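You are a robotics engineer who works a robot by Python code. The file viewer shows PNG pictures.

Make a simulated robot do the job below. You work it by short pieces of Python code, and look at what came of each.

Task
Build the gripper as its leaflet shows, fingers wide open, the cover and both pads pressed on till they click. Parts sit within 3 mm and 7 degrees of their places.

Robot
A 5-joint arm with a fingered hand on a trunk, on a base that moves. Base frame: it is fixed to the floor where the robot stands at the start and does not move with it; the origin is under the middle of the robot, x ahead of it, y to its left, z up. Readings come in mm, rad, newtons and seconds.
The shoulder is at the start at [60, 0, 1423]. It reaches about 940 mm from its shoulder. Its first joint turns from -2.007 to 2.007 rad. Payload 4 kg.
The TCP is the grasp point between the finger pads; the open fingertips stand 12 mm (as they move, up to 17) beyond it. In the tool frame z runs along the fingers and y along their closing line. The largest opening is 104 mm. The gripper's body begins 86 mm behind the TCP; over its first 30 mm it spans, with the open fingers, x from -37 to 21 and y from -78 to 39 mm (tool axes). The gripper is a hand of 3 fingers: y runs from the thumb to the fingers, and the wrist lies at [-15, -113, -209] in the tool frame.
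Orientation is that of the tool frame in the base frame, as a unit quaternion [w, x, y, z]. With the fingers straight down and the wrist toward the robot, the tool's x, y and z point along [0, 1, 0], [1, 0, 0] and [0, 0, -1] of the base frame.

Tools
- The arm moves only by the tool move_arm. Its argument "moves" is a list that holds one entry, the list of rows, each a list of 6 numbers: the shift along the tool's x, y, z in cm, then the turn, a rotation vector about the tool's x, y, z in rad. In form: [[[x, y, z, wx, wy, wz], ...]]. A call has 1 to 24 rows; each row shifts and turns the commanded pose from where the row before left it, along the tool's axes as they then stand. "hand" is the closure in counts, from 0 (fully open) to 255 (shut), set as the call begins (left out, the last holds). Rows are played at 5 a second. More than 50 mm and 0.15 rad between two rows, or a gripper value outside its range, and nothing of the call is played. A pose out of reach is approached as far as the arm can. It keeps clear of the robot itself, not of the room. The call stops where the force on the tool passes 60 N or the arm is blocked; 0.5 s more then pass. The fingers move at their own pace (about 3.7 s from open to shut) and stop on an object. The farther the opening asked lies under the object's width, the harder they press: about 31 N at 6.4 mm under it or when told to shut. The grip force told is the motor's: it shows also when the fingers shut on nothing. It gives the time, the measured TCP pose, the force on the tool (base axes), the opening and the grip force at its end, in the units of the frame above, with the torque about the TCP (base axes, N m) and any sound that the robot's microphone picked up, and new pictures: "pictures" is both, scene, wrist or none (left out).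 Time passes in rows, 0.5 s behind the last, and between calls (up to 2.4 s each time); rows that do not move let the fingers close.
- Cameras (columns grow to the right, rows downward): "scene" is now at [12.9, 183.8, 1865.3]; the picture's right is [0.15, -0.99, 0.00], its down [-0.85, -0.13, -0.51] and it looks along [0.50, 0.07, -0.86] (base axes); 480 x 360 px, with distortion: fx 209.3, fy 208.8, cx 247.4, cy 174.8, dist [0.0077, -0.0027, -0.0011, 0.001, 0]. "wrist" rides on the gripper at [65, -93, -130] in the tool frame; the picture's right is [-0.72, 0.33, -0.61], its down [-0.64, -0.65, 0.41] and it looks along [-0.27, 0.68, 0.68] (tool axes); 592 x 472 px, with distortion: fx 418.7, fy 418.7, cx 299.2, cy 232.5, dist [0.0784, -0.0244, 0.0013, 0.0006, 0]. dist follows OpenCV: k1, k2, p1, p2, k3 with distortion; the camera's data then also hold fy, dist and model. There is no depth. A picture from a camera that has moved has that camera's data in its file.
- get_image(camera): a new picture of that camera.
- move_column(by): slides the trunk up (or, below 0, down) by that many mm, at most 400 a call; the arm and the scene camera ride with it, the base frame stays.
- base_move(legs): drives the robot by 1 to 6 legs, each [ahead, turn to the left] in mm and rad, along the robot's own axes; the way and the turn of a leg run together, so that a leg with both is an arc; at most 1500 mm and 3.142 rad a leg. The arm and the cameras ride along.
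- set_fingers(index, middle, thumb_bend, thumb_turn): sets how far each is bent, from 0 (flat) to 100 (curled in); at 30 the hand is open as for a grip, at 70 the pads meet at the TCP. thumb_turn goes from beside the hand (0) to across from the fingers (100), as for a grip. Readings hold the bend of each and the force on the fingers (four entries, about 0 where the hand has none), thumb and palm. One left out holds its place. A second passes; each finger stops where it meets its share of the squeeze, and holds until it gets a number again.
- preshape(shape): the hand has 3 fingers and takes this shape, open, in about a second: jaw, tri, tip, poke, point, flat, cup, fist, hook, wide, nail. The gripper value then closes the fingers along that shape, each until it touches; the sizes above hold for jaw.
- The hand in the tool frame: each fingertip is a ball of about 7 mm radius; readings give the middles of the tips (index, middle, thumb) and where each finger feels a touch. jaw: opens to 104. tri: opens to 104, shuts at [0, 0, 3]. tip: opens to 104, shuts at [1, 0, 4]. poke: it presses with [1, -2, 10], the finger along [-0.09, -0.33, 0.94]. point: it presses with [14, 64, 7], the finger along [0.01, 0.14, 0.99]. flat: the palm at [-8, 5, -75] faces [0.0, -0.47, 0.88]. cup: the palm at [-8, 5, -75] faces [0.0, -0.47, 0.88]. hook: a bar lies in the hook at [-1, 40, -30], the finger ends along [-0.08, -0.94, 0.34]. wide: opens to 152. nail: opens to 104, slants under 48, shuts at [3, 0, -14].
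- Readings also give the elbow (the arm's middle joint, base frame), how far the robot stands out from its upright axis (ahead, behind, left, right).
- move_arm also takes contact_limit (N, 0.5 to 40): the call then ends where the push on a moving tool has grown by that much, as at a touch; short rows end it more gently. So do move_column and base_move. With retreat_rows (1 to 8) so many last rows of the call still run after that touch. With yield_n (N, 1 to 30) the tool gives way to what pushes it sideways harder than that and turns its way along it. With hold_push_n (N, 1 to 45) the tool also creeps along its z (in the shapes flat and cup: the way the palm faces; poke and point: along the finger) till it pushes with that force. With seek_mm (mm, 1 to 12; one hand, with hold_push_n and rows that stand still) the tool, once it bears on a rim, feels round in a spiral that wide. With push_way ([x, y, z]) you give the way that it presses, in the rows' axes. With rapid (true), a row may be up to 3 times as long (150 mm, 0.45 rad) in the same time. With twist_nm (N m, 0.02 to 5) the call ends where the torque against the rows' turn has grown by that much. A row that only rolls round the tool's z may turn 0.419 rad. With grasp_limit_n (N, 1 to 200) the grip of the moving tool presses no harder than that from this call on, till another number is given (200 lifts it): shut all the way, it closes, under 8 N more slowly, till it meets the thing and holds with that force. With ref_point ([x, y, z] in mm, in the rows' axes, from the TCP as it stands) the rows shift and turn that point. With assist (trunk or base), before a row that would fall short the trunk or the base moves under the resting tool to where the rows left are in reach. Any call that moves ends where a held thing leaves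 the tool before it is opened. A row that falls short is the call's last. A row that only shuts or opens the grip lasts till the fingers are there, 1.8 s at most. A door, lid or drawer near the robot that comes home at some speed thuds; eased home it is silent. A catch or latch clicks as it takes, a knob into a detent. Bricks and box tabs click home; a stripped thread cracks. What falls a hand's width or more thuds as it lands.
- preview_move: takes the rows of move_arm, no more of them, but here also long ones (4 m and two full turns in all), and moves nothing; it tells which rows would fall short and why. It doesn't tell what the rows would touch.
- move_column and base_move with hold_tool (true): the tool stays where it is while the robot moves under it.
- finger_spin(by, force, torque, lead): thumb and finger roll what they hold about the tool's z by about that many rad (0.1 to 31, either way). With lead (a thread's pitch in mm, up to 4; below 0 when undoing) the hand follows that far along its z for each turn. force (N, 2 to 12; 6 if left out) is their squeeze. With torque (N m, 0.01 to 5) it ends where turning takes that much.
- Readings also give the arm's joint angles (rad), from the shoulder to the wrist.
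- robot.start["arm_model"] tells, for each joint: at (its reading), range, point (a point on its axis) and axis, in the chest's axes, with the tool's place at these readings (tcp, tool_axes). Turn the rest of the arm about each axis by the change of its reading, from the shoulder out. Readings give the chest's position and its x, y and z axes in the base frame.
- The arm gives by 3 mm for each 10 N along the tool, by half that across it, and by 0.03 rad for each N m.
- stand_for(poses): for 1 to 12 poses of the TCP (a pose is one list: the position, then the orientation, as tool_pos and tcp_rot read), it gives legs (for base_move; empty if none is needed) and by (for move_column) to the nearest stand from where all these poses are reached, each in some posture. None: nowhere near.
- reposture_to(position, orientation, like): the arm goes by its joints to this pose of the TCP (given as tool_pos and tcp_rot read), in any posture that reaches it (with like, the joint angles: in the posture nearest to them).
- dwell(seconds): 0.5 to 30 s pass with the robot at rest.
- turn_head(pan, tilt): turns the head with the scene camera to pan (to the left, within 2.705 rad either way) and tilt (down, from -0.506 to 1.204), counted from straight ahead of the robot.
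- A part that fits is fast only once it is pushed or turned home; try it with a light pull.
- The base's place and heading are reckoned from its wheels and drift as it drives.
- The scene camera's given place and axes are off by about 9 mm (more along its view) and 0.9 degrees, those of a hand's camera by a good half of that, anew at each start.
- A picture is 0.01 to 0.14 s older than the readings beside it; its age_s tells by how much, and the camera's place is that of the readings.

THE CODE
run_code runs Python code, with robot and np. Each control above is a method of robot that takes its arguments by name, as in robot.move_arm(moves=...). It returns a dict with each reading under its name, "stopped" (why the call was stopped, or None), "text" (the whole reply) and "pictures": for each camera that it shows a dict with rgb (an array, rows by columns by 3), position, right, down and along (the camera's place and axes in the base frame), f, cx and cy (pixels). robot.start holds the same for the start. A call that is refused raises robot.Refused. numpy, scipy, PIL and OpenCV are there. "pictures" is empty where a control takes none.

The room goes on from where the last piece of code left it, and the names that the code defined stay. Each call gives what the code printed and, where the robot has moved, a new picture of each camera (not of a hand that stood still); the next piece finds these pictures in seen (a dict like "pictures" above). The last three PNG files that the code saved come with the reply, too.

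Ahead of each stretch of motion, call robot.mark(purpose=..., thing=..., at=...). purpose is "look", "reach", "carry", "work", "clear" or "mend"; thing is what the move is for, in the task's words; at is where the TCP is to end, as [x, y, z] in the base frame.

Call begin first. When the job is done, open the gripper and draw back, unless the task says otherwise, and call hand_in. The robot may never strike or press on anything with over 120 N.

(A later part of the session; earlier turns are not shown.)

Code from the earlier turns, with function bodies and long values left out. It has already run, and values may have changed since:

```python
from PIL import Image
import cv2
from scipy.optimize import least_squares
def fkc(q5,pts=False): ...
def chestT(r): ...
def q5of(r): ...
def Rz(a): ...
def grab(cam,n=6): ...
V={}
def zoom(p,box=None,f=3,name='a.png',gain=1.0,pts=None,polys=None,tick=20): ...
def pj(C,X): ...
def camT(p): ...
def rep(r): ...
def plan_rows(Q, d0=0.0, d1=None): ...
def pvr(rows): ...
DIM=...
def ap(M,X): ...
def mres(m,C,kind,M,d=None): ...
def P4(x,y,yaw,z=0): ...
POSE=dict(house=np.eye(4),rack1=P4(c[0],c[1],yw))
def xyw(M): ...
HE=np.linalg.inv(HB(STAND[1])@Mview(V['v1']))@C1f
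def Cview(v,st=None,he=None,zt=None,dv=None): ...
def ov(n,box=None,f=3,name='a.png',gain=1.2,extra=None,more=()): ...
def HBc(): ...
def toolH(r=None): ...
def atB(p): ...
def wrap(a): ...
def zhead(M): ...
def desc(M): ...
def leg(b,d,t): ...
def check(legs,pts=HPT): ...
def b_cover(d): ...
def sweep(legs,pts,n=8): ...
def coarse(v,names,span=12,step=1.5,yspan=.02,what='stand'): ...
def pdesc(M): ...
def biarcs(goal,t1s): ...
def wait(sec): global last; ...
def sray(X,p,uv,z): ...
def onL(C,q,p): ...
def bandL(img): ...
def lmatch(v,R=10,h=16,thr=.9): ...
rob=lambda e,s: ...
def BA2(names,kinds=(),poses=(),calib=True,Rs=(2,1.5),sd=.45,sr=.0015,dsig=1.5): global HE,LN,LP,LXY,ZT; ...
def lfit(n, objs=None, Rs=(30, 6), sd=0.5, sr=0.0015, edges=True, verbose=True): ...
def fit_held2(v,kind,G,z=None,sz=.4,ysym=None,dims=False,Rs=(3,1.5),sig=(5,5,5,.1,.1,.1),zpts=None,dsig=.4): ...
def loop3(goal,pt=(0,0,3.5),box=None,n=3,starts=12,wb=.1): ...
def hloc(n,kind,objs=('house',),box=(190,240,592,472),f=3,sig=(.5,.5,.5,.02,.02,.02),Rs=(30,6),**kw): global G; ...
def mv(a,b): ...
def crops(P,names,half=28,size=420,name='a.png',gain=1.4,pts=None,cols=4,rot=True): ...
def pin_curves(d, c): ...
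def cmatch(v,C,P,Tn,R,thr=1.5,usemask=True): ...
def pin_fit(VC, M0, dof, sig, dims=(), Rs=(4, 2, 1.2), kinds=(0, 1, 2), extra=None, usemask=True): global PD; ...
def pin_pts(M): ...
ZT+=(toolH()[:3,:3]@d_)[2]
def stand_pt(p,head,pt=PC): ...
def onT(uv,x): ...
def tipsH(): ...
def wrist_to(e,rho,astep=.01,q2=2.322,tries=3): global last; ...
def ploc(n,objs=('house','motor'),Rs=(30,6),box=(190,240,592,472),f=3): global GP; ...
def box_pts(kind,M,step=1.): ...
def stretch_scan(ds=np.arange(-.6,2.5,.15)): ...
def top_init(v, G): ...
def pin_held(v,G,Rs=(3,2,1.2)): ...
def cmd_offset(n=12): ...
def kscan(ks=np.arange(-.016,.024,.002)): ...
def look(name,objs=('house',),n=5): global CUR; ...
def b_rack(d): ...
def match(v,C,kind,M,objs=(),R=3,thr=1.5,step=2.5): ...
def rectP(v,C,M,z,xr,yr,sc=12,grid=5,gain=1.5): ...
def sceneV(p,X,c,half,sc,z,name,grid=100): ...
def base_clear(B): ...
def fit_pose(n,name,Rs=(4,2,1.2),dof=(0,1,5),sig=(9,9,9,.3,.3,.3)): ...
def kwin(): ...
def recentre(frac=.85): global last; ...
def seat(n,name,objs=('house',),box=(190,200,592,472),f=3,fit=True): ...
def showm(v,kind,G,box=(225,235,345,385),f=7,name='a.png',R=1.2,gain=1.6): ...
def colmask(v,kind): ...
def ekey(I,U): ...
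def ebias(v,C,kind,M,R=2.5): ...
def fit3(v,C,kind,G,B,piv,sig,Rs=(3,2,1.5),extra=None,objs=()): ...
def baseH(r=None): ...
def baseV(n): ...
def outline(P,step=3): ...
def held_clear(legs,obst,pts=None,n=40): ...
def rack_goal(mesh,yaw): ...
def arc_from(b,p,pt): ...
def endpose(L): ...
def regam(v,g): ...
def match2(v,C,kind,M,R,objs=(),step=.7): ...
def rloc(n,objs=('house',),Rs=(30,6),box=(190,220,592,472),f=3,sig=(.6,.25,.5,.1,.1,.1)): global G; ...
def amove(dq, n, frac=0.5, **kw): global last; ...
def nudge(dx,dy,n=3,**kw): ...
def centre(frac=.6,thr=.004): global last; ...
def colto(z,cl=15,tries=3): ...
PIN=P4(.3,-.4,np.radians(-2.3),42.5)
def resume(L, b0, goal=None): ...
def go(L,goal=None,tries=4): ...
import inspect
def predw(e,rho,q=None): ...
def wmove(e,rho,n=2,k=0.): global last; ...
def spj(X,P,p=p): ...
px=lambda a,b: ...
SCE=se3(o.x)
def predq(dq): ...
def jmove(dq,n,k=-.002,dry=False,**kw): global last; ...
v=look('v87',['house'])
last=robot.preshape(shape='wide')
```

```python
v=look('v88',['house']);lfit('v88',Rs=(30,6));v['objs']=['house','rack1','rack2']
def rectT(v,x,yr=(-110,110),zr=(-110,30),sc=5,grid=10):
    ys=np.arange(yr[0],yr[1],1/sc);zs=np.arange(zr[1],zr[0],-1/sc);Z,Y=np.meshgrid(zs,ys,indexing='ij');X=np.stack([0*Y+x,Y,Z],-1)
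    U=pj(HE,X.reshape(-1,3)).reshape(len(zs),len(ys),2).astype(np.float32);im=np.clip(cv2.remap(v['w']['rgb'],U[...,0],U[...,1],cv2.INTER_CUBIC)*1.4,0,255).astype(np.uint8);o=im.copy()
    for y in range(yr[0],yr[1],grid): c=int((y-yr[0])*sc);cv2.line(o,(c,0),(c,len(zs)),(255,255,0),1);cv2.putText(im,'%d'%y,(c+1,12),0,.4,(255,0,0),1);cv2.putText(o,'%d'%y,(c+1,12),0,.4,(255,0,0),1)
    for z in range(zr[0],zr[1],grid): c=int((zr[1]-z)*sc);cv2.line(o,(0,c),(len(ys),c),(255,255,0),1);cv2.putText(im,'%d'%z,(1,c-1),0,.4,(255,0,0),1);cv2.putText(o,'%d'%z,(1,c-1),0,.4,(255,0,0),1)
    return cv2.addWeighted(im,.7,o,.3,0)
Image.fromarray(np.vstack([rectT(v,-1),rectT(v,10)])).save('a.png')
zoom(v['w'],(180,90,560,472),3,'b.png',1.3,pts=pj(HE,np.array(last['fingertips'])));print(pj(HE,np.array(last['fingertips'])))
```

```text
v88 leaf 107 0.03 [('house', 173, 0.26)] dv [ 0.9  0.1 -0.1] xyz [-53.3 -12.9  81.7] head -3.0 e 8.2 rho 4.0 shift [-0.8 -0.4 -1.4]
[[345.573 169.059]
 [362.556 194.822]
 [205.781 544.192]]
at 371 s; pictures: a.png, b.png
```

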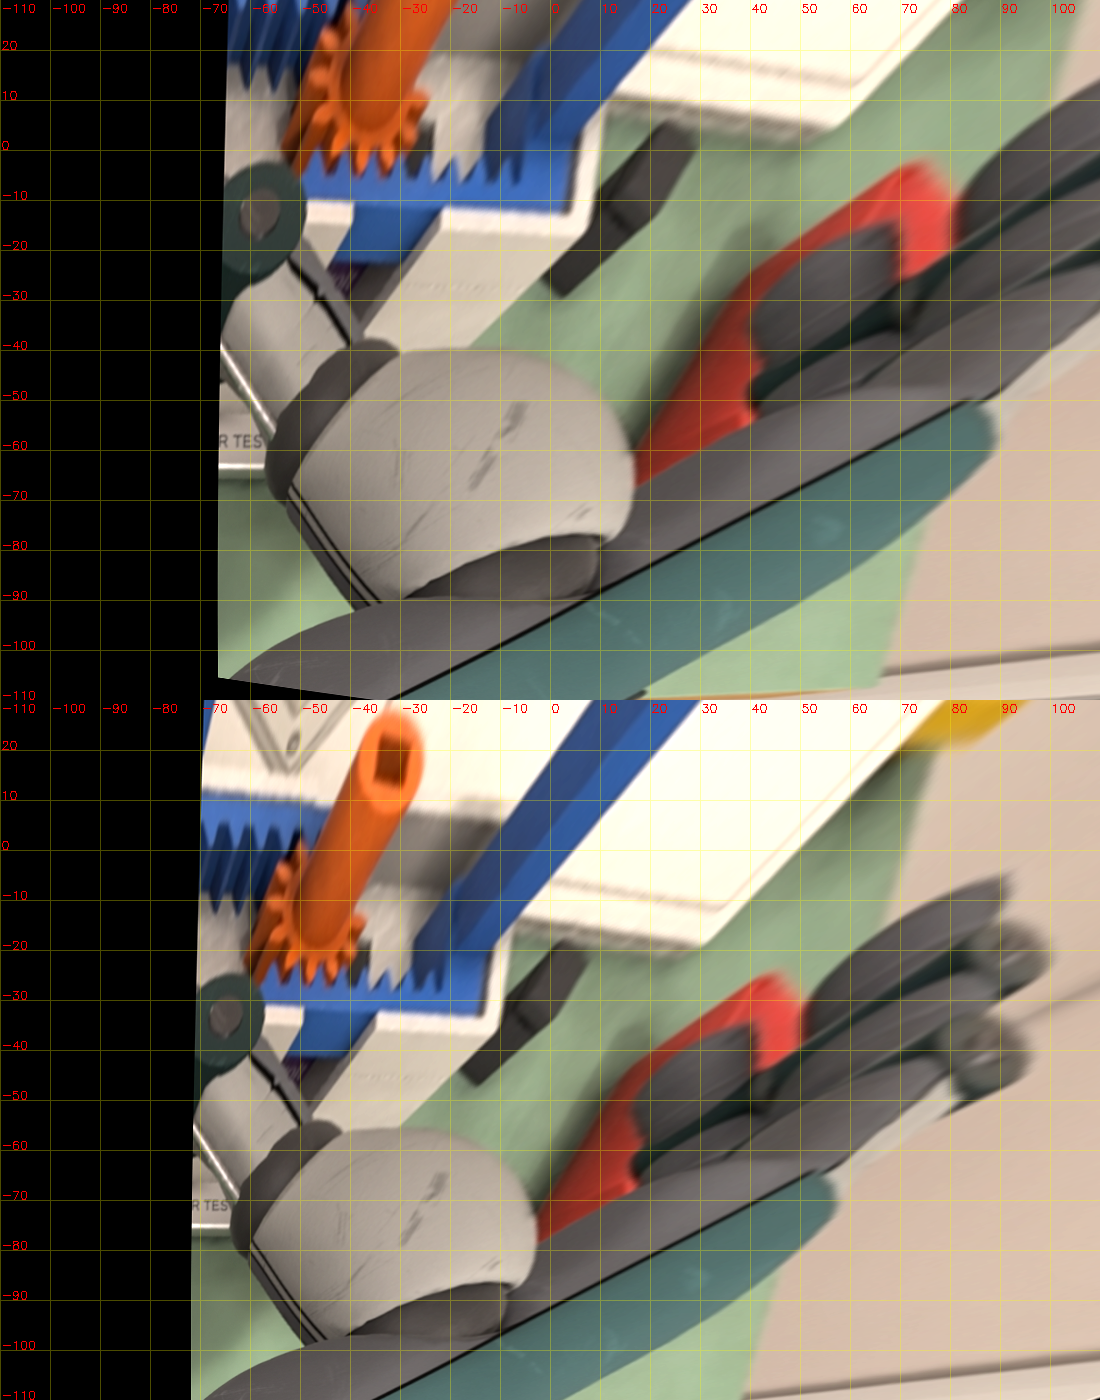

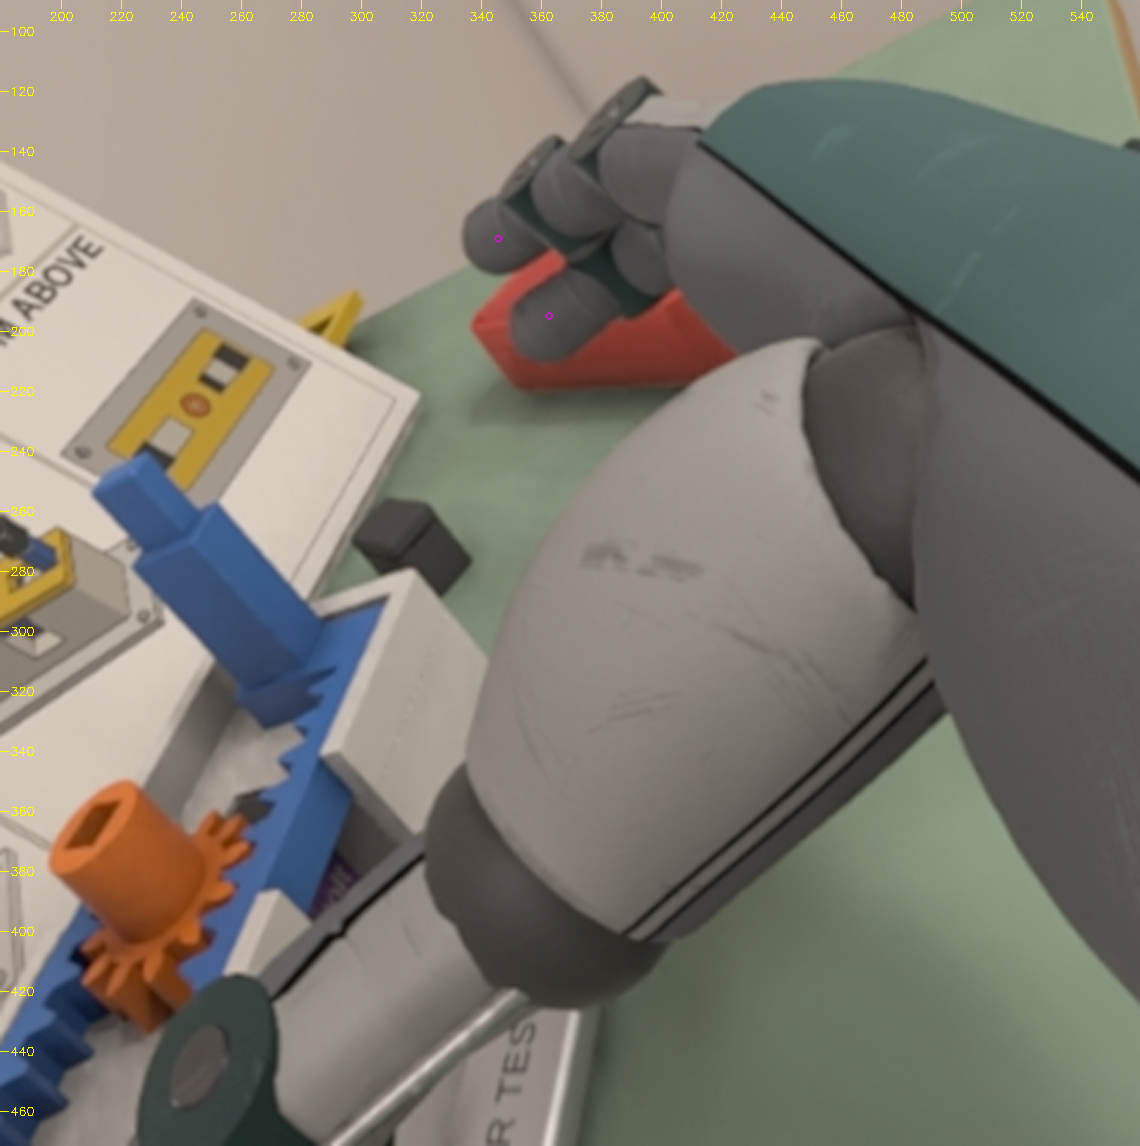

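```python
def fing_(**kw):
    global last
    last=robot.set_fingers(**kw);rep(last);print('  ',last['fingertips'],last['bend'],last['finger forces'])
fing_(index=8,middle=8,thumb_bend=20)
v=look('v89',['house'])
Image.fromarray(np.vstack([rectT(v,8.5,(-100,120)),rectT(v,last['fingertips'][0][0]+8,(-100,120))])).save('a.png')
```

```text
t 372.4 tcp [455.6, 297.2, 883.1] q [-1.248  2.313  0.543 -1.213  1.428] col 1475.8 F [0.1, 0.0, 0.2] w 132.5 0.0 ['mean force: [0.04, 0.15, -0.28]']
   [[10.2, 79.9, -11.1], [-11.4, 76.8, -4.5], [-16.7, -65.5, -3.9]] [16.0, 20.0, 9.0, 100.0] [0.1, 0.0, 0.0, 0.0, 0.0, 0.0]
at 372 s; pictures: scene, wrist, a.png
```

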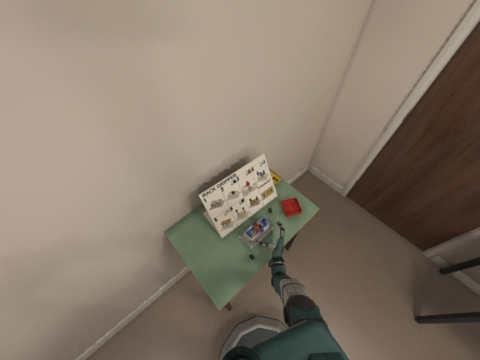

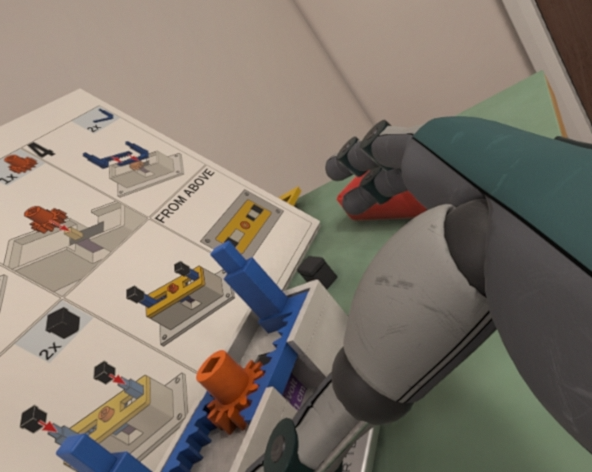

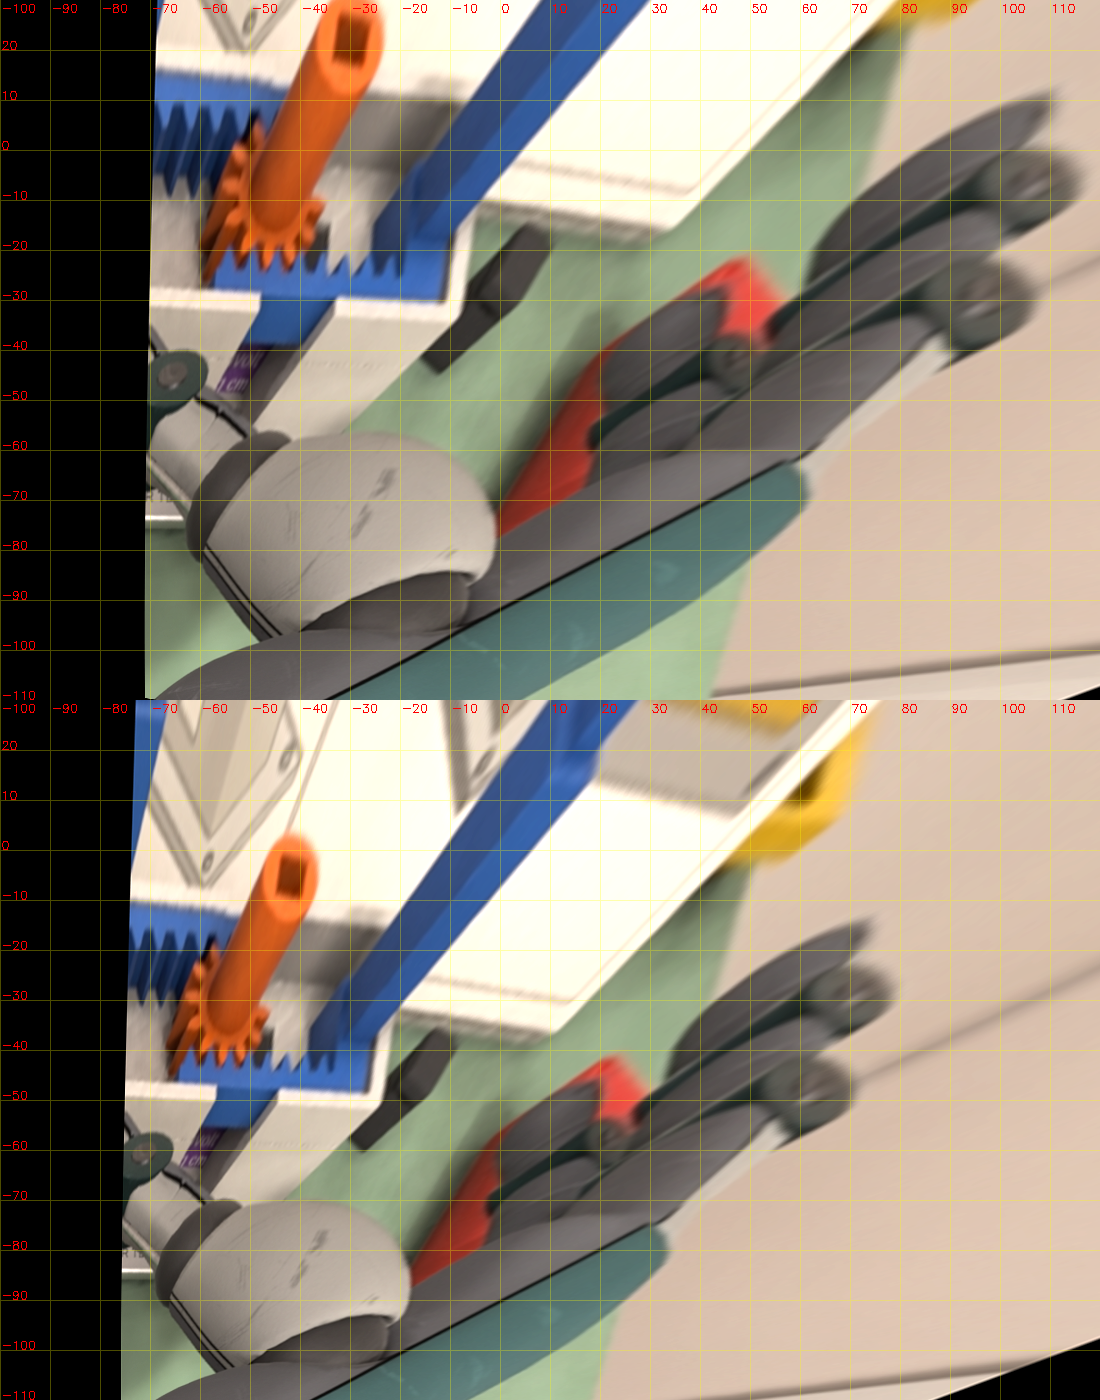

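```python
r=robot.get_image(camera='wrist');print(r.keys());print(r['text'])
```

```text
dict_keys(['stopped', 'text', 'taken', 'pictures'])
taken
at 372 s; pictures: none, as the robot has not moved
```

```python
wait(.5);print(last['text'])
```

```text
t 372.9 tcp [455.6, 297.2, 883.1] q [-1.248  2.313  0.543 -1.213  1.428] col 1475.8 F [0.6, 0.4, 0.3] w 133.0 0.1 ['mean force: [-0.03, -0.13, 0.03]']
   [14.0, 17.0, 15.0, 100.0] [[10.6, 82.0, -11.9], [-10.7, 81.1, -4.1], [-18.4, -63.5, -2.6]] [0.0, 0.0, 0.0, 0.0, 0.0, 0.0]
t: 372.9
tool_pos: [455.6, 297.2, 883.1]
tcp_rot: [-0.117, 0.732, 0.186, 0.645]
ft_force: [0.6, 0.4, 0.3]
mean force: [-0.03, -0.13, 0.03]
wrist_torque: [-0.01, -0.02, -0.01]
grip_width: 133.0
grasp_force: 0.1
shape: fingers
bend: [14.0, 17.0, 15.0, 100.0]
finger forces: [0.0, 0.0, 0.0, 0.0, 0.0, 0.0]
fingertips: [[10.6, 82.0, -11.9], [-10.7, 81.1, -4.1], [-18.4, -63.5, -2.6]]
joint angles: [-1.248, 2.313, 0.0, 0.543, 0.0, -1.213, 1.428]
elbow: [86.1, 340.2, 1221.4]
trunk travel left (down, up): [-990.0, 0.0]
robot x, y, heading: [-144.1, 448.4, -1.463]
stands out: [311.0, 286.0, 608.0, 326.0]
chest position: [-140.5, 448.8, 1475.8]
chest axes: [[0.1059, -0.9944, 0.0], [0.9944, 0.1059, -0.0002], [0.0002, 0.0, 1.0]]
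head pan, tilt: [1.201, 0.951]
stops so far: 32
at 373 s; pictures: scene, wrist
```

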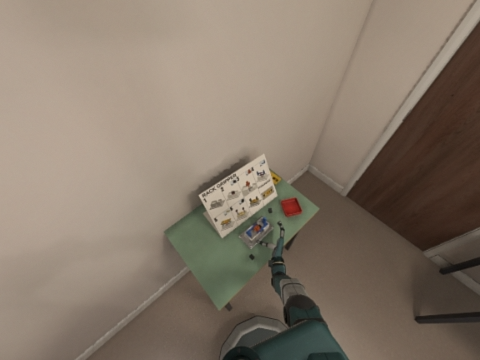

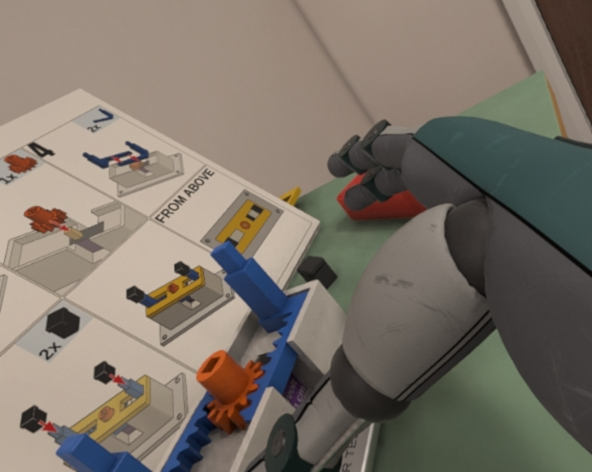

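```python
b=baseH();Bi=np.linalg.inv(P4(*b))
def standM(M,p,head,pt):
    M=Bi@M;h=head-zhead(M);return np.r_[np.array(p[:2])-(Rz(h)@ap(M,pt)[0])[:2],wrap(h)]
pe=ap(POSE['cover'],[-30,0,0])[0]
for a in [0,.1,.2,.3]:
    Mq=predq([0,0,a,-a,0])
    for hd in [95,98,101]:
        g=standM(Mq,pe,np.radians(hd),(-10,12,-12));print(a,hd,round(Mq[2,3]),g.round(2),base_clear(g[None]).round(0))
g=standM(predq([0,0,.2,-.2,0]),pe,np.radians(98),(-10,12,-12))
for d,t in [(-200,-.25),(-200,-.15),(-250,-.2),(-300,-.3),(-150,-.15)]:
    g0=leg(g,d,t);print(d,t,g0.round(2),desc(P4(*g0)@Bi@toolH()),base_clear(g0[None]).round())
```

```text
0 95 81 [-148.69 -843.4    -0.25] [1.]
0 98 81 [-122.27 -861.64   -0.19] [-18.]
0 101 81 [ -94.94 -878.47   -0.14] [-34.]
0.1 95 69 [-130.6  -815.1    -0.25] [29.]
0.1 98 69 [-105.69 -832.43   -0.19] [12.]
0.1 101 69 [ -79.91 -848.43   -0.14] [-4.]
0.2 95 60 [-111.96 -785.93   -0.25] [58.]
0.2 98 60 [ -88.6  -802.33   -0.19] [42.]
0.2 101 60 [ -64.42 -817.48   -0.14] [27.]
0.3 95 55 [ -92.96 -756.2    -0.25] [77.]
0.3 98 55 [ -71.18 -771.64   -0.19] [72.]
0.3 101 55 [ -48.63 -785.92   -0.14] [58.]
-200 -0.25 [-278.05 -739.86   -0.44] xyz [ 162.6 -310.6   80.8] head 83.7 e 8.3 rho 4.0 [89.]
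-200 -0.15 [-281.26 -749.32   -0.34] xyz [ 114.3 -278.2   80.8] head 89.4 e 8.3 rho 4.0 [95.]
-250 -0.2 [-327.51 -730.12   -0.39] xyz [  91.1 -279.4   80.8] head 86.5 e 8.3 rho 4.0 [102.]
-300 -0.3 [-370.02 -701.67   -0.49] xyz [  91.5 -295.    80.8] head 80.8 e 8.3 rho 4.0 [101.]
-150 -0.15 [-233.09 -762.57   -0.34] xyz [ 162.5 -291.5   80.8] head 89.4 e 8.3 rho 4.0 [81.]
at 373 s; pictures: none, as the robot has not moved
```

```python
HW=np.array([[10,96,-10],[-11,96,-3],[-11,85,5],[-15,-72,0],[-15,-63,6],[0,0,-40],[0,70,-50],[20,40,-90],[65,-93,-130],[-15,-113,-209]],float)
g0=leg(g,-260,-.32);print(g0,desc(P4(*g0)@Bi@toolH()))
for L in biarcs(g0,np.arange(-.3,.8,.1)):
    S=sweep(L,HW,40).reshape(-1,3);dh=np.hypot(np.maximum(abs(S[:,0])-29,0),np.maximum(abs(S[:,1])-68,0)).min()
    print(L.round(2).tolist(),np.round(check(L,HW)),round(dh))
```

```text
[-331.486 -712.705   -0.513] xyz [ 138.1 -315.3   80.8] head 79.7 e 8.3 rho 4.0
[[50.6, -0.3], [1241.64, 1.74]] [58. 62.] 17
[[135.94, -0.2], [1148.05, 1.64]] [58. 62.] 17
[[220.76, -0.1], [1055.14, 1.54]] [58. 62.] 17
[[305.08, 0.0], [962.87, 1.44]] [58. 62.] 17
[[388.89, 0.1], [871.23, 1.34]] [58. 62.] 17
[[472.19, 0.2], [780.2, 1.24]] [58. 62.] 17
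[[554.98, 0.3], [689.76, 1.14]] [58. 62.] 17
[[637.26, 0.4], [599.91, 1.04]] [58. 62.] 17
[[719.02, 0.5], [510.62, 0.94]] [58. 62.] 17
[[800.26, 0.6], [421.89, 0.84]] [58. 62.] 17
[[880.97, 0.7], [333.71, 0.74]] [58. 62.] 17
at 373 s; pictures: none, as the robot has not moved
```

```python
fing_(thumb_turn=88)
L=next(biarcs(g0,[.2]));go(L,g0)
print(last['fingertips'],last['bend'])
v=look('v90',['cover']);lfit('v90',Rs=(80,6),edges=False);ov('v90',None,2)
```

```text
t 374.2 tcp [455.6, 297.2, 883.1] q [-1.246  2.313  0.543 -1.213  1.428] col 1475.8 F [-0.3, 0.4, -0.3] w 141.9 0.1 ['mean force: [-0.02, 0.24, -0.02]']
   [[9.7, 87.6, -16.1], [-10.9, 92.6, -7.8], [-4.9, -66.7, -1.9]] [6.0, 10.0, 20.0, 100.0] [0.1, 0.1, 0.1, 0.0, 0.1, 0.1]
q2 2.313 win (np.float64(0.0), np.float64(0.004))
t 381.4 tcp [786.7, 114.9, 882.4] q [-1.248  2.314  0.541 -1.213  1.428] col 1476.2 F [0.0, -0.3, 0.3] w 144.7 0.0 ['cut short: leg 2']
  base want [-331.486 -712.705   -0.513] odom [-334.1   -705.403   -0.558] xyz [ 152.9 -329.4   81.4] head 77.1 e 8.2 rho 4.0
[[10.5, 88.9, -15.5], [-11.2, 95.3, -9.9], [18.7, -69.8, -2.9]] [6.0, 8.0, 26.0, 88.0]
v90 leaf 42 0.06 [] dv [ 0.  0. -0.] xyz [ 142.7 -319.8   81.4] head 79.7 e 8.1 rho 4.0 shift [-10.2   9.6  45.9]
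at 381 s; pictures: scene, wrist, a.png
```

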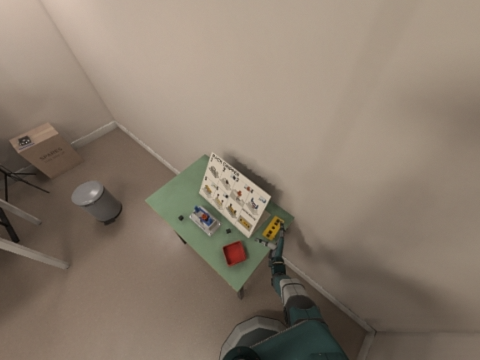

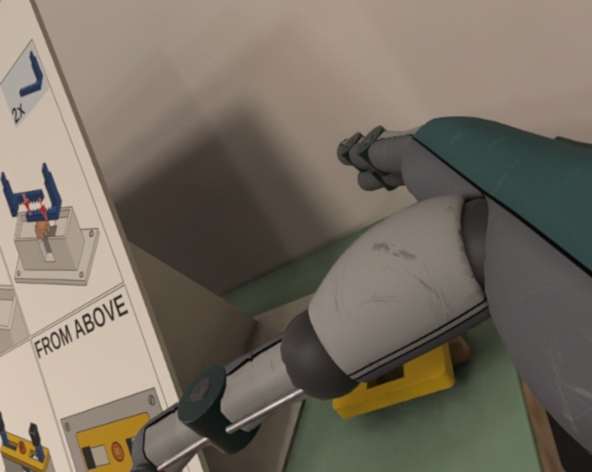

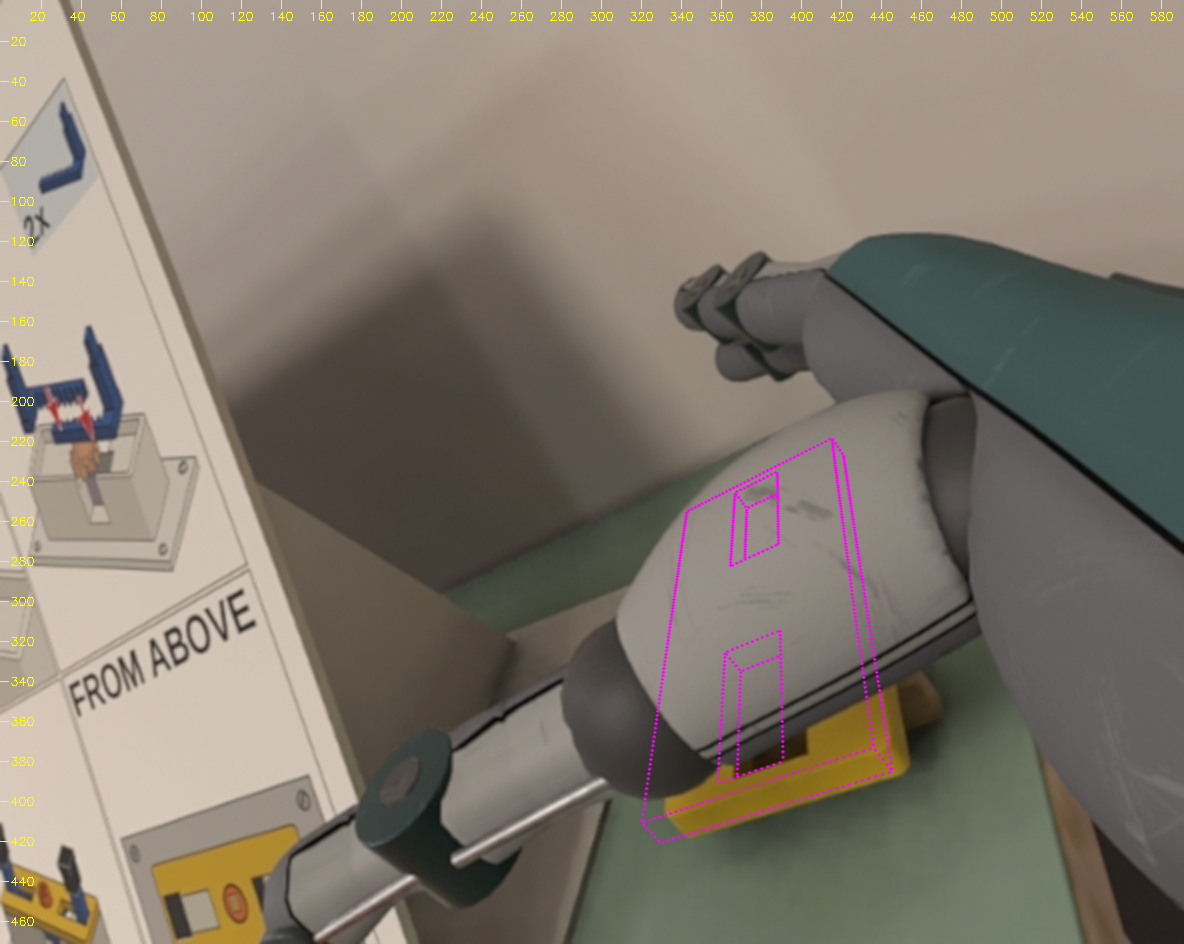

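```python
print(last['text'].split('\n')[-3:])
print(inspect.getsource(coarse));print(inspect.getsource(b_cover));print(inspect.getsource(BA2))
COV0=POSE['cover'].copy()
coarse(V['v90'],['cover'],10,1,0.,'pose');print(pdesc(POSE['cover']))
fit_pose('v90','cover',(4,2,1.2),dof=(0,1,5),sig=(9,9,9,.3,.3,.02));ov('v90',(300,300,500,450),5)
p=grab('scene',5);zoom(p,(220,190,320,280),10,'b.png',1.2);
```

```text
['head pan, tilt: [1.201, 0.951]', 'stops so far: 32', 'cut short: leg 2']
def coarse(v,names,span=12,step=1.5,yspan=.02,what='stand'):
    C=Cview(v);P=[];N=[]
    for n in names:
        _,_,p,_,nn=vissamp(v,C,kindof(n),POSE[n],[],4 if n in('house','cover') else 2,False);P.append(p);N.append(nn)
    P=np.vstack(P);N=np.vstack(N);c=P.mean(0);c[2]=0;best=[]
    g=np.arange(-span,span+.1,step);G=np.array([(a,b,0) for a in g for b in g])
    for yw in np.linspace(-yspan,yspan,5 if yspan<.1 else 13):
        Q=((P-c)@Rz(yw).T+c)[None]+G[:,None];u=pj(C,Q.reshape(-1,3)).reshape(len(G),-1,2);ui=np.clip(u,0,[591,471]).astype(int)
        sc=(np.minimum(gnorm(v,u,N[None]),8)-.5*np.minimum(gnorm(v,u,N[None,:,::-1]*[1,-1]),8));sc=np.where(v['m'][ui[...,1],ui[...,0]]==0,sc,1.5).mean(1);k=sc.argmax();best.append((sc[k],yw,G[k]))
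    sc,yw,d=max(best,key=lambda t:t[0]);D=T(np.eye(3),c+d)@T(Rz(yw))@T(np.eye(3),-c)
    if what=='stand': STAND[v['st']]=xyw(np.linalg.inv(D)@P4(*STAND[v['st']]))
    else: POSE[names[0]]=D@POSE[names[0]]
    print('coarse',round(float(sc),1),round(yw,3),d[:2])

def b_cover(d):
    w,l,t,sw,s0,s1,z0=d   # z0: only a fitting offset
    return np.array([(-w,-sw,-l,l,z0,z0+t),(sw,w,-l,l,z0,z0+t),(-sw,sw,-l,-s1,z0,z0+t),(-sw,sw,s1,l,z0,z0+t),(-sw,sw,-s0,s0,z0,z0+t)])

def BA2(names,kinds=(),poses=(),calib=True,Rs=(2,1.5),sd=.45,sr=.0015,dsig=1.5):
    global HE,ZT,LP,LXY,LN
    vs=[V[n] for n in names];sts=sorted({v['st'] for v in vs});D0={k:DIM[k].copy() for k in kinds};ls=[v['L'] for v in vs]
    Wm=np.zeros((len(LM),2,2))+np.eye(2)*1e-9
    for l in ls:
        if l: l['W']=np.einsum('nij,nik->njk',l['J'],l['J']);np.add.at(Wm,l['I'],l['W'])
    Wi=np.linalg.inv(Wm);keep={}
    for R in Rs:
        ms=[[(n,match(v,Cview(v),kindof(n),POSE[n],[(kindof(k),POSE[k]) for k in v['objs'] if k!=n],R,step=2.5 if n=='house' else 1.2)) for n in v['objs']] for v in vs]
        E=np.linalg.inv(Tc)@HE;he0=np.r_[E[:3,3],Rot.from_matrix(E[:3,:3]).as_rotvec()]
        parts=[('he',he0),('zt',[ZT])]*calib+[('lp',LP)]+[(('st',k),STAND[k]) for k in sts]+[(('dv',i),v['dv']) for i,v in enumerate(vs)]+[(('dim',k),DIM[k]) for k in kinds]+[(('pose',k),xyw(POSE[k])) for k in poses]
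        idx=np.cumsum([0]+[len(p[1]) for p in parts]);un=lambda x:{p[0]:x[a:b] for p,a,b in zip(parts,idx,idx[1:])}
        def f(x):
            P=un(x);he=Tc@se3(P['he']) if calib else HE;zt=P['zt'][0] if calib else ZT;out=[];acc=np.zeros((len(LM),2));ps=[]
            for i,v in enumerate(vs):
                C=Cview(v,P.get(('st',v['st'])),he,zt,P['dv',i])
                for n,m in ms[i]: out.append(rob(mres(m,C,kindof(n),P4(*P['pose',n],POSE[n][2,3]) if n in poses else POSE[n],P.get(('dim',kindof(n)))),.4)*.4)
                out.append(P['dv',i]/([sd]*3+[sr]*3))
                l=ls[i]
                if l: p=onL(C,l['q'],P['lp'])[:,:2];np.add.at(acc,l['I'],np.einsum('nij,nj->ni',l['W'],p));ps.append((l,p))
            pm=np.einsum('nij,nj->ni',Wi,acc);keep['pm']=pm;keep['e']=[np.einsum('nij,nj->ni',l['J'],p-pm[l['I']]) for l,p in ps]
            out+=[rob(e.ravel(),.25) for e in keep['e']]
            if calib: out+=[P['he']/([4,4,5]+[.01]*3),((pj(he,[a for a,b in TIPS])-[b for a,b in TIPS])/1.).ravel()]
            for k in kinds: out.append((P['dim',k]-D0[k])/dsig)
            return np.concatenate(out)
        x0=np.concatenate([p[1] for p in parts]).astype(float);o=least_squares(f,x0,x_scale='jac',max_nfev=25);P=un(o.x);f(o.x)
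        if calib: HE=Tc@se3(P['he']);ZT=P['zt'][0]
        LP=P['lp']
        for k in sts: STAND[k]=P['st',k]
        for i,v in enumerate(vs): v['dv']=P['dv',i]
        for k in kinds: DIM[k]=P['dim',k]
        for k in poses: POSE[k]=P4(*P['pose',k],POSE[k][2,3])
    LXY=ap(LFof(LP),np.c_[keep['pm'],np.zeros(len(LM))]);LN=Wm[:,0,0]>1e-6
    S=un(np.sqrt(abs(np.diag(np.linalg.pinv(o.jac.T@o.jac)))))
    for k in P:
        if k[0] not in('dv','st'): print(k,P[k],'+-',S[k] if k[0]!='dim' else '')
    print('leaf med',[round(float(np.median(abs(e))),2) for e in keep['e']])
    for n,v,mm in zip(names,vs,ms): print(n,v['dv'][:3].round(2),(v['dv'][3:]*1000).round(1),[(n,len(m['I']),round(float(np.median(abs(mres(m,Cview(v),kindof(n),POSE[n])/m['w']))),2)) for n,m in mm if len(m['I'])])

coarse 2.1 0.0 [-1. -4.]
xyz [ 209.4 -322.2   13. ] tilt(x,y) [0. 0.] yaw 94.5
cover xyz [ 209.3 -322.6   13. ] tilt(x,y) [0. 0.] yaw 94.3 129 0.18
at 381 s; pictures: a.png, b.png
```

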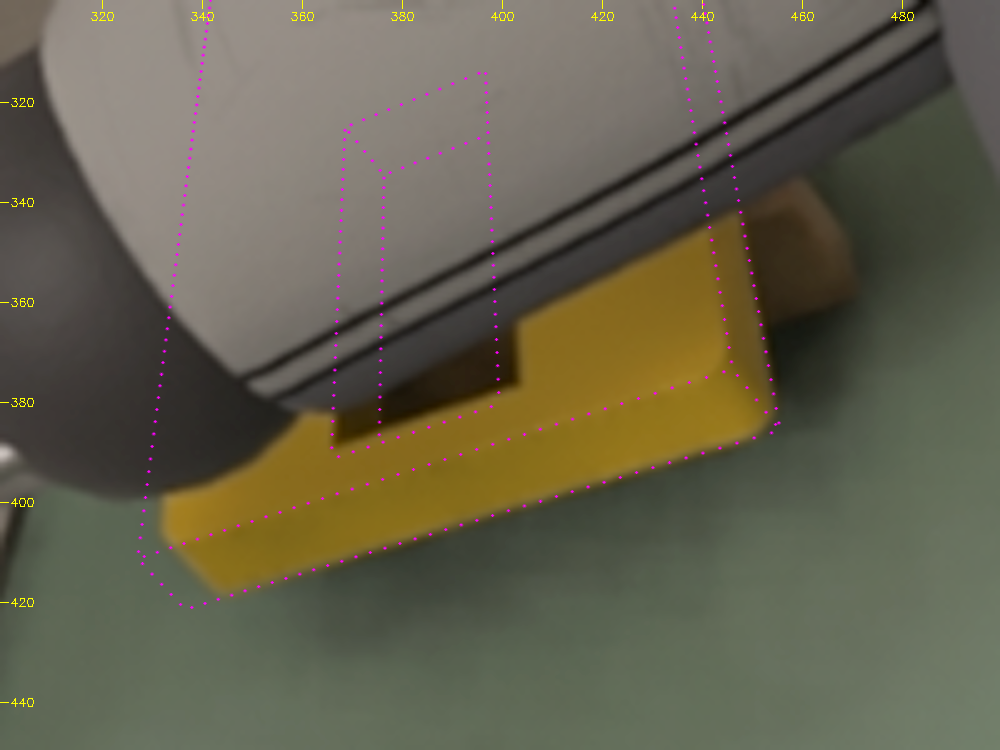

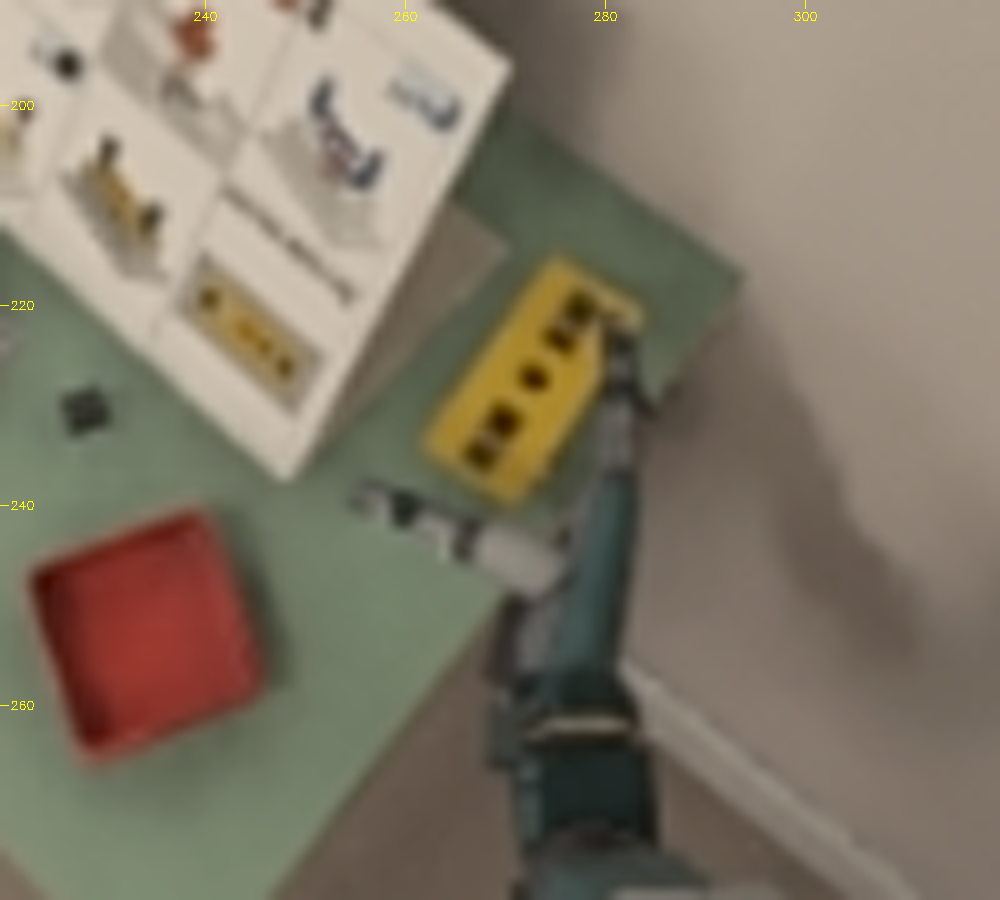

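```python
DIM['cover']=np.array([29,67.5,8,9.8,20,62.5,-1.0])
names=['v10','v11','v12','v24','v28','v29','v30','v32','v90']
for n in names[:-1]:
    try: lfit(n,Rs=(30,6),edges=False)
    except Exception as ex: print(n,ex)
PV={}
for n in names:
    POSE['cover']=P4(209.5,-320.5,np.radians(94.5),13);ob=V[n]['objs'];V[n]['objs']=['cover']
    coarse(V[n],['cover'],6,1,0.,'pose');fit_pose(n,'cover',(3,2,1.2),dof=(0,1,5),sig=(9,9,9,.3,.3,.02));PV[n]=POSE['cover'].copy();V[n]['objs']=ob
```

```text
no leaflet
no leaflet
v12 leaf 26 0.05 [] dv [ 0.2  0.  -0. ] xyz [  96.4 -324.8   48.5] head 70.6 e 12.2 rho 3.5 shift [ -5.3 -14.2  18.6]
no leaflet
v28 leaf 159 0.04 [] dv [ 0.7  0.  -0.2] xyz [ -73.6 -372.5   94.7] head 73.8 e 12.2 rho 3.3 shift [0.2 0.4 0.5]
v29 leaf 181 0.04 [] dv [-0.3 -0.   0.1] xyz [ -87.  -341.5   95. ] head 78.4 e 12.2 rho 3.3 shift [-0.5  0.6  0.5]
v30 leaf 163 0.04 [] dv [ 0.2  0.  -0. ] xyz [ -87.6 -341.6   29.2] head 78.4 e 12.2 rho 3.3 shift [-0.9  0.3  0.2]
v32 leaf 164 0.04 [] dv [-0.2 -0.   0. ] xyz [ -87.  -341.2   32.4] head 78.4 e 12.2 rho 3.3 shift [ 1.6 -1.4 -0.1]
coarse 3.0 0.0 [5. 6.]
cover xyz [ 210.  -313.7   13. ] tilt(x,y) [0. 0.] yaw 93.1 346 0.17
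coarse 3.1 0.0 [2. 6.]
cover xyz [ 213.8 -313.    13. ] tilt(x,y) [0. 0.] yaw 93.2 391 0.18
coarse 3.1 0.0 [-2. -3.]
cover xyz [ 206.9 -324.4   13. ] tilt(x,y) [0. 0.] yaw 94.4 260 0.17
coarse 6.6 0.0 [5. 1.]
cover xyz [ 215.2 -319.1   13. ] tilt(x,y) [0. 0.] yaw 94.7 664 0.2
coarse 3.6 0.0 [ 4. -2.]
cover xyz [ 209.2 -323.7   13. ] tilt(x,y) [0. 0.] yaw 94.4 262 0.18
coarse 3.2 0.0 [ 5. -3.]
cover xyz [ 209.8 -325.    13. ] tilt(x,y) [0. 0.] yaw 94.6 169 0.16
coarse 6.3 0.0 [ 1. -4.]
cover xyz [ 210.2 -325.5   13. ] tilt(x,y) [0. 0.] yaw 94.3 746 0.19
coarse 6.3 0.0 [ 0. -2.]
cover xyz [ 208.6 -324.    13. ] tilt(x,y) [0. 0.] yaw 94.4 720 0.17
coarse 2.1 0.0 [-1. -4.]
cover xyz [ 208.7 -324.2   13. ] tilt(x,y) [0. 0.] yaw 94.4 129 0.16
at 381 s; pictures: none, as the robot has not moved
```

```python
free_={'v10':30,'v11':30,'v24':30};nm=[n for n in names if n!='v29']
P0=np.r_[209,-324.3,np.radians(94.4)];off={n:xyw(PV[n])-P0 for n in nm}
for R in (2,1.5,1.2):
    ms={n:match(V[n],Cview(V[n]),'cover',P4(*(P0+off[n]),13),[],R,step=1.) for n in nm}
    def f(x):
        o=[(x[3:10]-DIM['cover'])/2]
        for i,n in enumerate(nm):
            d=x[10+3*i:13+3*i];s=free_.get(n,1.)
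            o+=[rob(mres(ms[n],Cview(V[n]),'cover',P4(*(x[:3]+d),13),x[3:10]),.4)*.4,d/np.array([.6,.6,.002])/s]
        return np.concatenate(o)
    o=least_squares(f,np.r_[P0,DIM['cover'],np.concatenate([off[n] for n in nm])],x_scale='jac');P0=o.x[:3];DIM['cover']=o.x[3:10];off={n:o.x[10+3*i:13+3*i] for i,n in enumerate(nm)}
    print(P0[:2],np.degrees(P0[2]),DIM['cover'])
print(np.sqrt(np.diag(np.linalg.inv(o.jac.T@o.jac)))[:10],{n:off[n].round(1).tolist() for n in nm})
POSE['cover']=P4(*P0,13)
crops([209,-324,16],['v12','v30','v32','v90'],half=55,size=600,cols=2,name='a.png',pts=box_pts('cover',POSE['cover'],2.))
```

```text
[ 207.092 -324.821] 94.36357457588535 [28.997 67.327  7.862  9.662 20.261 61.934 -0.346]
[ 207.165 -324.821] 94.35622209865998 [28.999 67.506  7.84   9.648 20.372 62.131 -0.313]
[ 207.273 -324.803] 94.35645543833714 [29.015 67.597  7.857  9.645 20.378 62.112 -0.351]
[0.726 0.341 0.001 0.07  0.215 0.071 0.044 0.275 0.387 0.25 ] {'v10': [0.6, 10.8, -0.0], 'v11': [5.6, 11.3, -0.0], 'v12': [-1.0, 0.1, 0.0], 'v24': [6.8, 5.9, 0.0], 'v28': [0.0, 0.6, 0.0], 'v30': [0.6, -1.2, -0.0], 'v32': [-0.6, 0.3, 0.0], 'v90': [0.9, 0.2, -0.0]}
at 381 s; pictures: a.png
```

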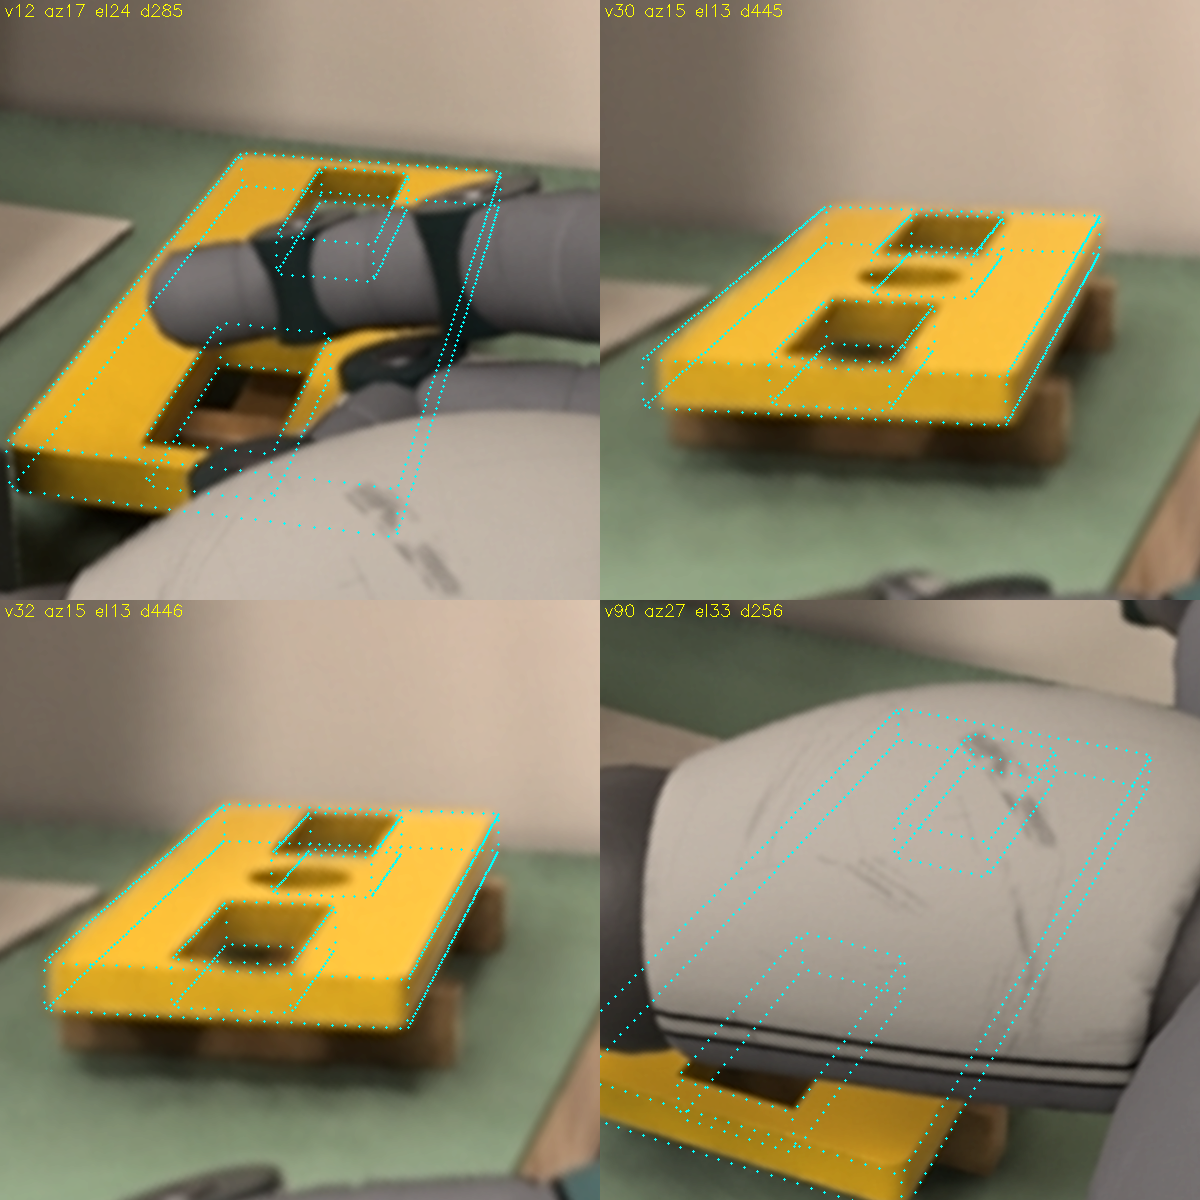

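```python
X=HBc()@camT(p)@SCE;zoom(p,(330,300,420,360),8,'b.png',1.2,tick=10);print(spj(X,[[207.5,-324.8,20.5],[337,-369,-1],[-147,-369,-1]],p));print(sray(X,p,(369,333),-ZT))
fing_(thumb_turn=94)
jmove([0,0,.22,-.22,0],5,k=.001)
print(last['fingertips'],last['bend'])
```

```text
[[273.006 227.591]
 [292.074 217.324]
 [235.952 290.019]]
[  328.884 -1215.264  -801.271]
t 382.3 tcp [786.7, 114.9, 882.3] q [-1.248  2.314  0.541 -1.213  1.428] col 1476.2 F [0.4, 0.6, 0.6] w 143.5 0.1 ['mean force: [-0.04, 0.25, 0.17]']
   [[10.5, 88.9, -15.5], [-11.2, 95.3, -9.9], [10.6, -69.0, -1.6]] [6.0, 8.0, 24.0, 94.0] [0.0, 0.0, 0.0, 0.0, 0.0, 0.0]
t 383.0 tcp [786.7, 115.3, 881.9] q [-1.248  2.316  0.536 -1.211  1.428] col 1476.2 F [0.1, -0.4, 0.0] w 143.5 0.1 ["stopped in row 2: the arm was blocked (arm near the robot's body); the commanded pose is now the measured one"]
xyz [ 143.3 -319.4   81.4] head 79.7 e 8.2 rho 4.1
[[10.5, 88.9, -15.5], [-11.2, 95.3, -9.9], [10.6, -69.0, -1.6]] [6.0, 8.0, 24.0, 95.0]
at 383 s; pictures: scene, wrist, b.png
```

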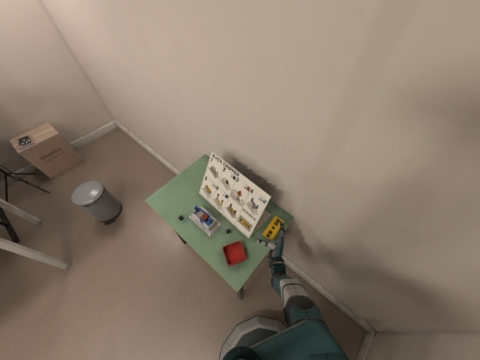

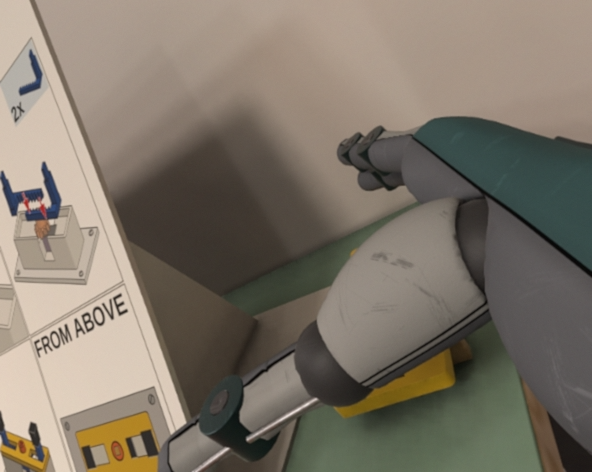

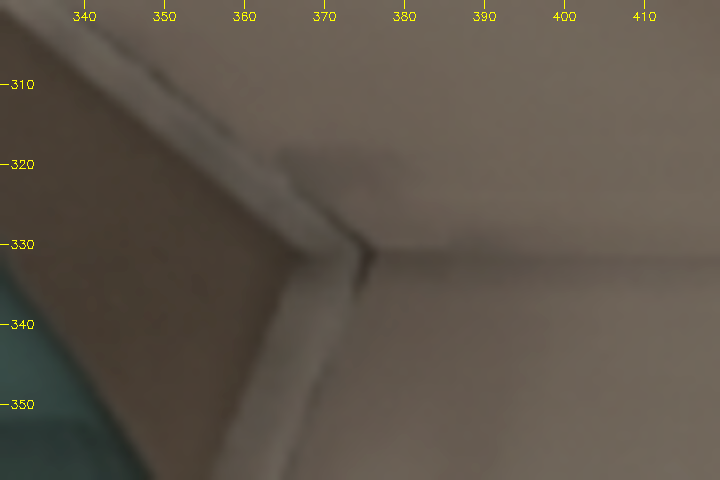

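```python
fing_(thumb_turn=98)
def kscan2(dq,n):
    q=q5of(last);S=np.array([0,1,-1.96,.96,0]);ks=np.arange(-.012,.0121,.001);dq=np.array(dq,float)
    ok=[not pvr(plan_rows([q+S*k+dq*(i+1)/n for i in range(n)])) for k in ks];print(n,''.join(('O' if abs(k)<1e-6 else 'o') if a else ('|' if abs(k)<1e-6 else '.') for a,k in zip(ok,ks)));return float(np.median(ks[ok])) if any(ok) else None
for n in [2,3,4,5,8]: kscan2([0,0,.2,-.2,0],n)
```

```text
t 383.9 tcp [786.7, 115.2, 882.1] q [-1.248  2.316  0.536 -1.211  1.428] col 1476.2 F [0.4, 0.9, 0.1] w 143.4 0.0 ['mean force: [0.0, 0.09, -0.29]']
   [[10.5, 88.9, -15.5], [-11.2, 95.3, -9.9], [4.1, -68.7, -1.6]] [6.0, 8.0, 24.0, 98.0] [0.0, 0.0, 0.1, 0.0, 0.1, 0.1]
2 ............|............
3 ............|............
4 ............|....o...o...
5 ............|..oooo......
8 ............|.ooooo.oo...
at 384 s; pictures: scene, wrist
```

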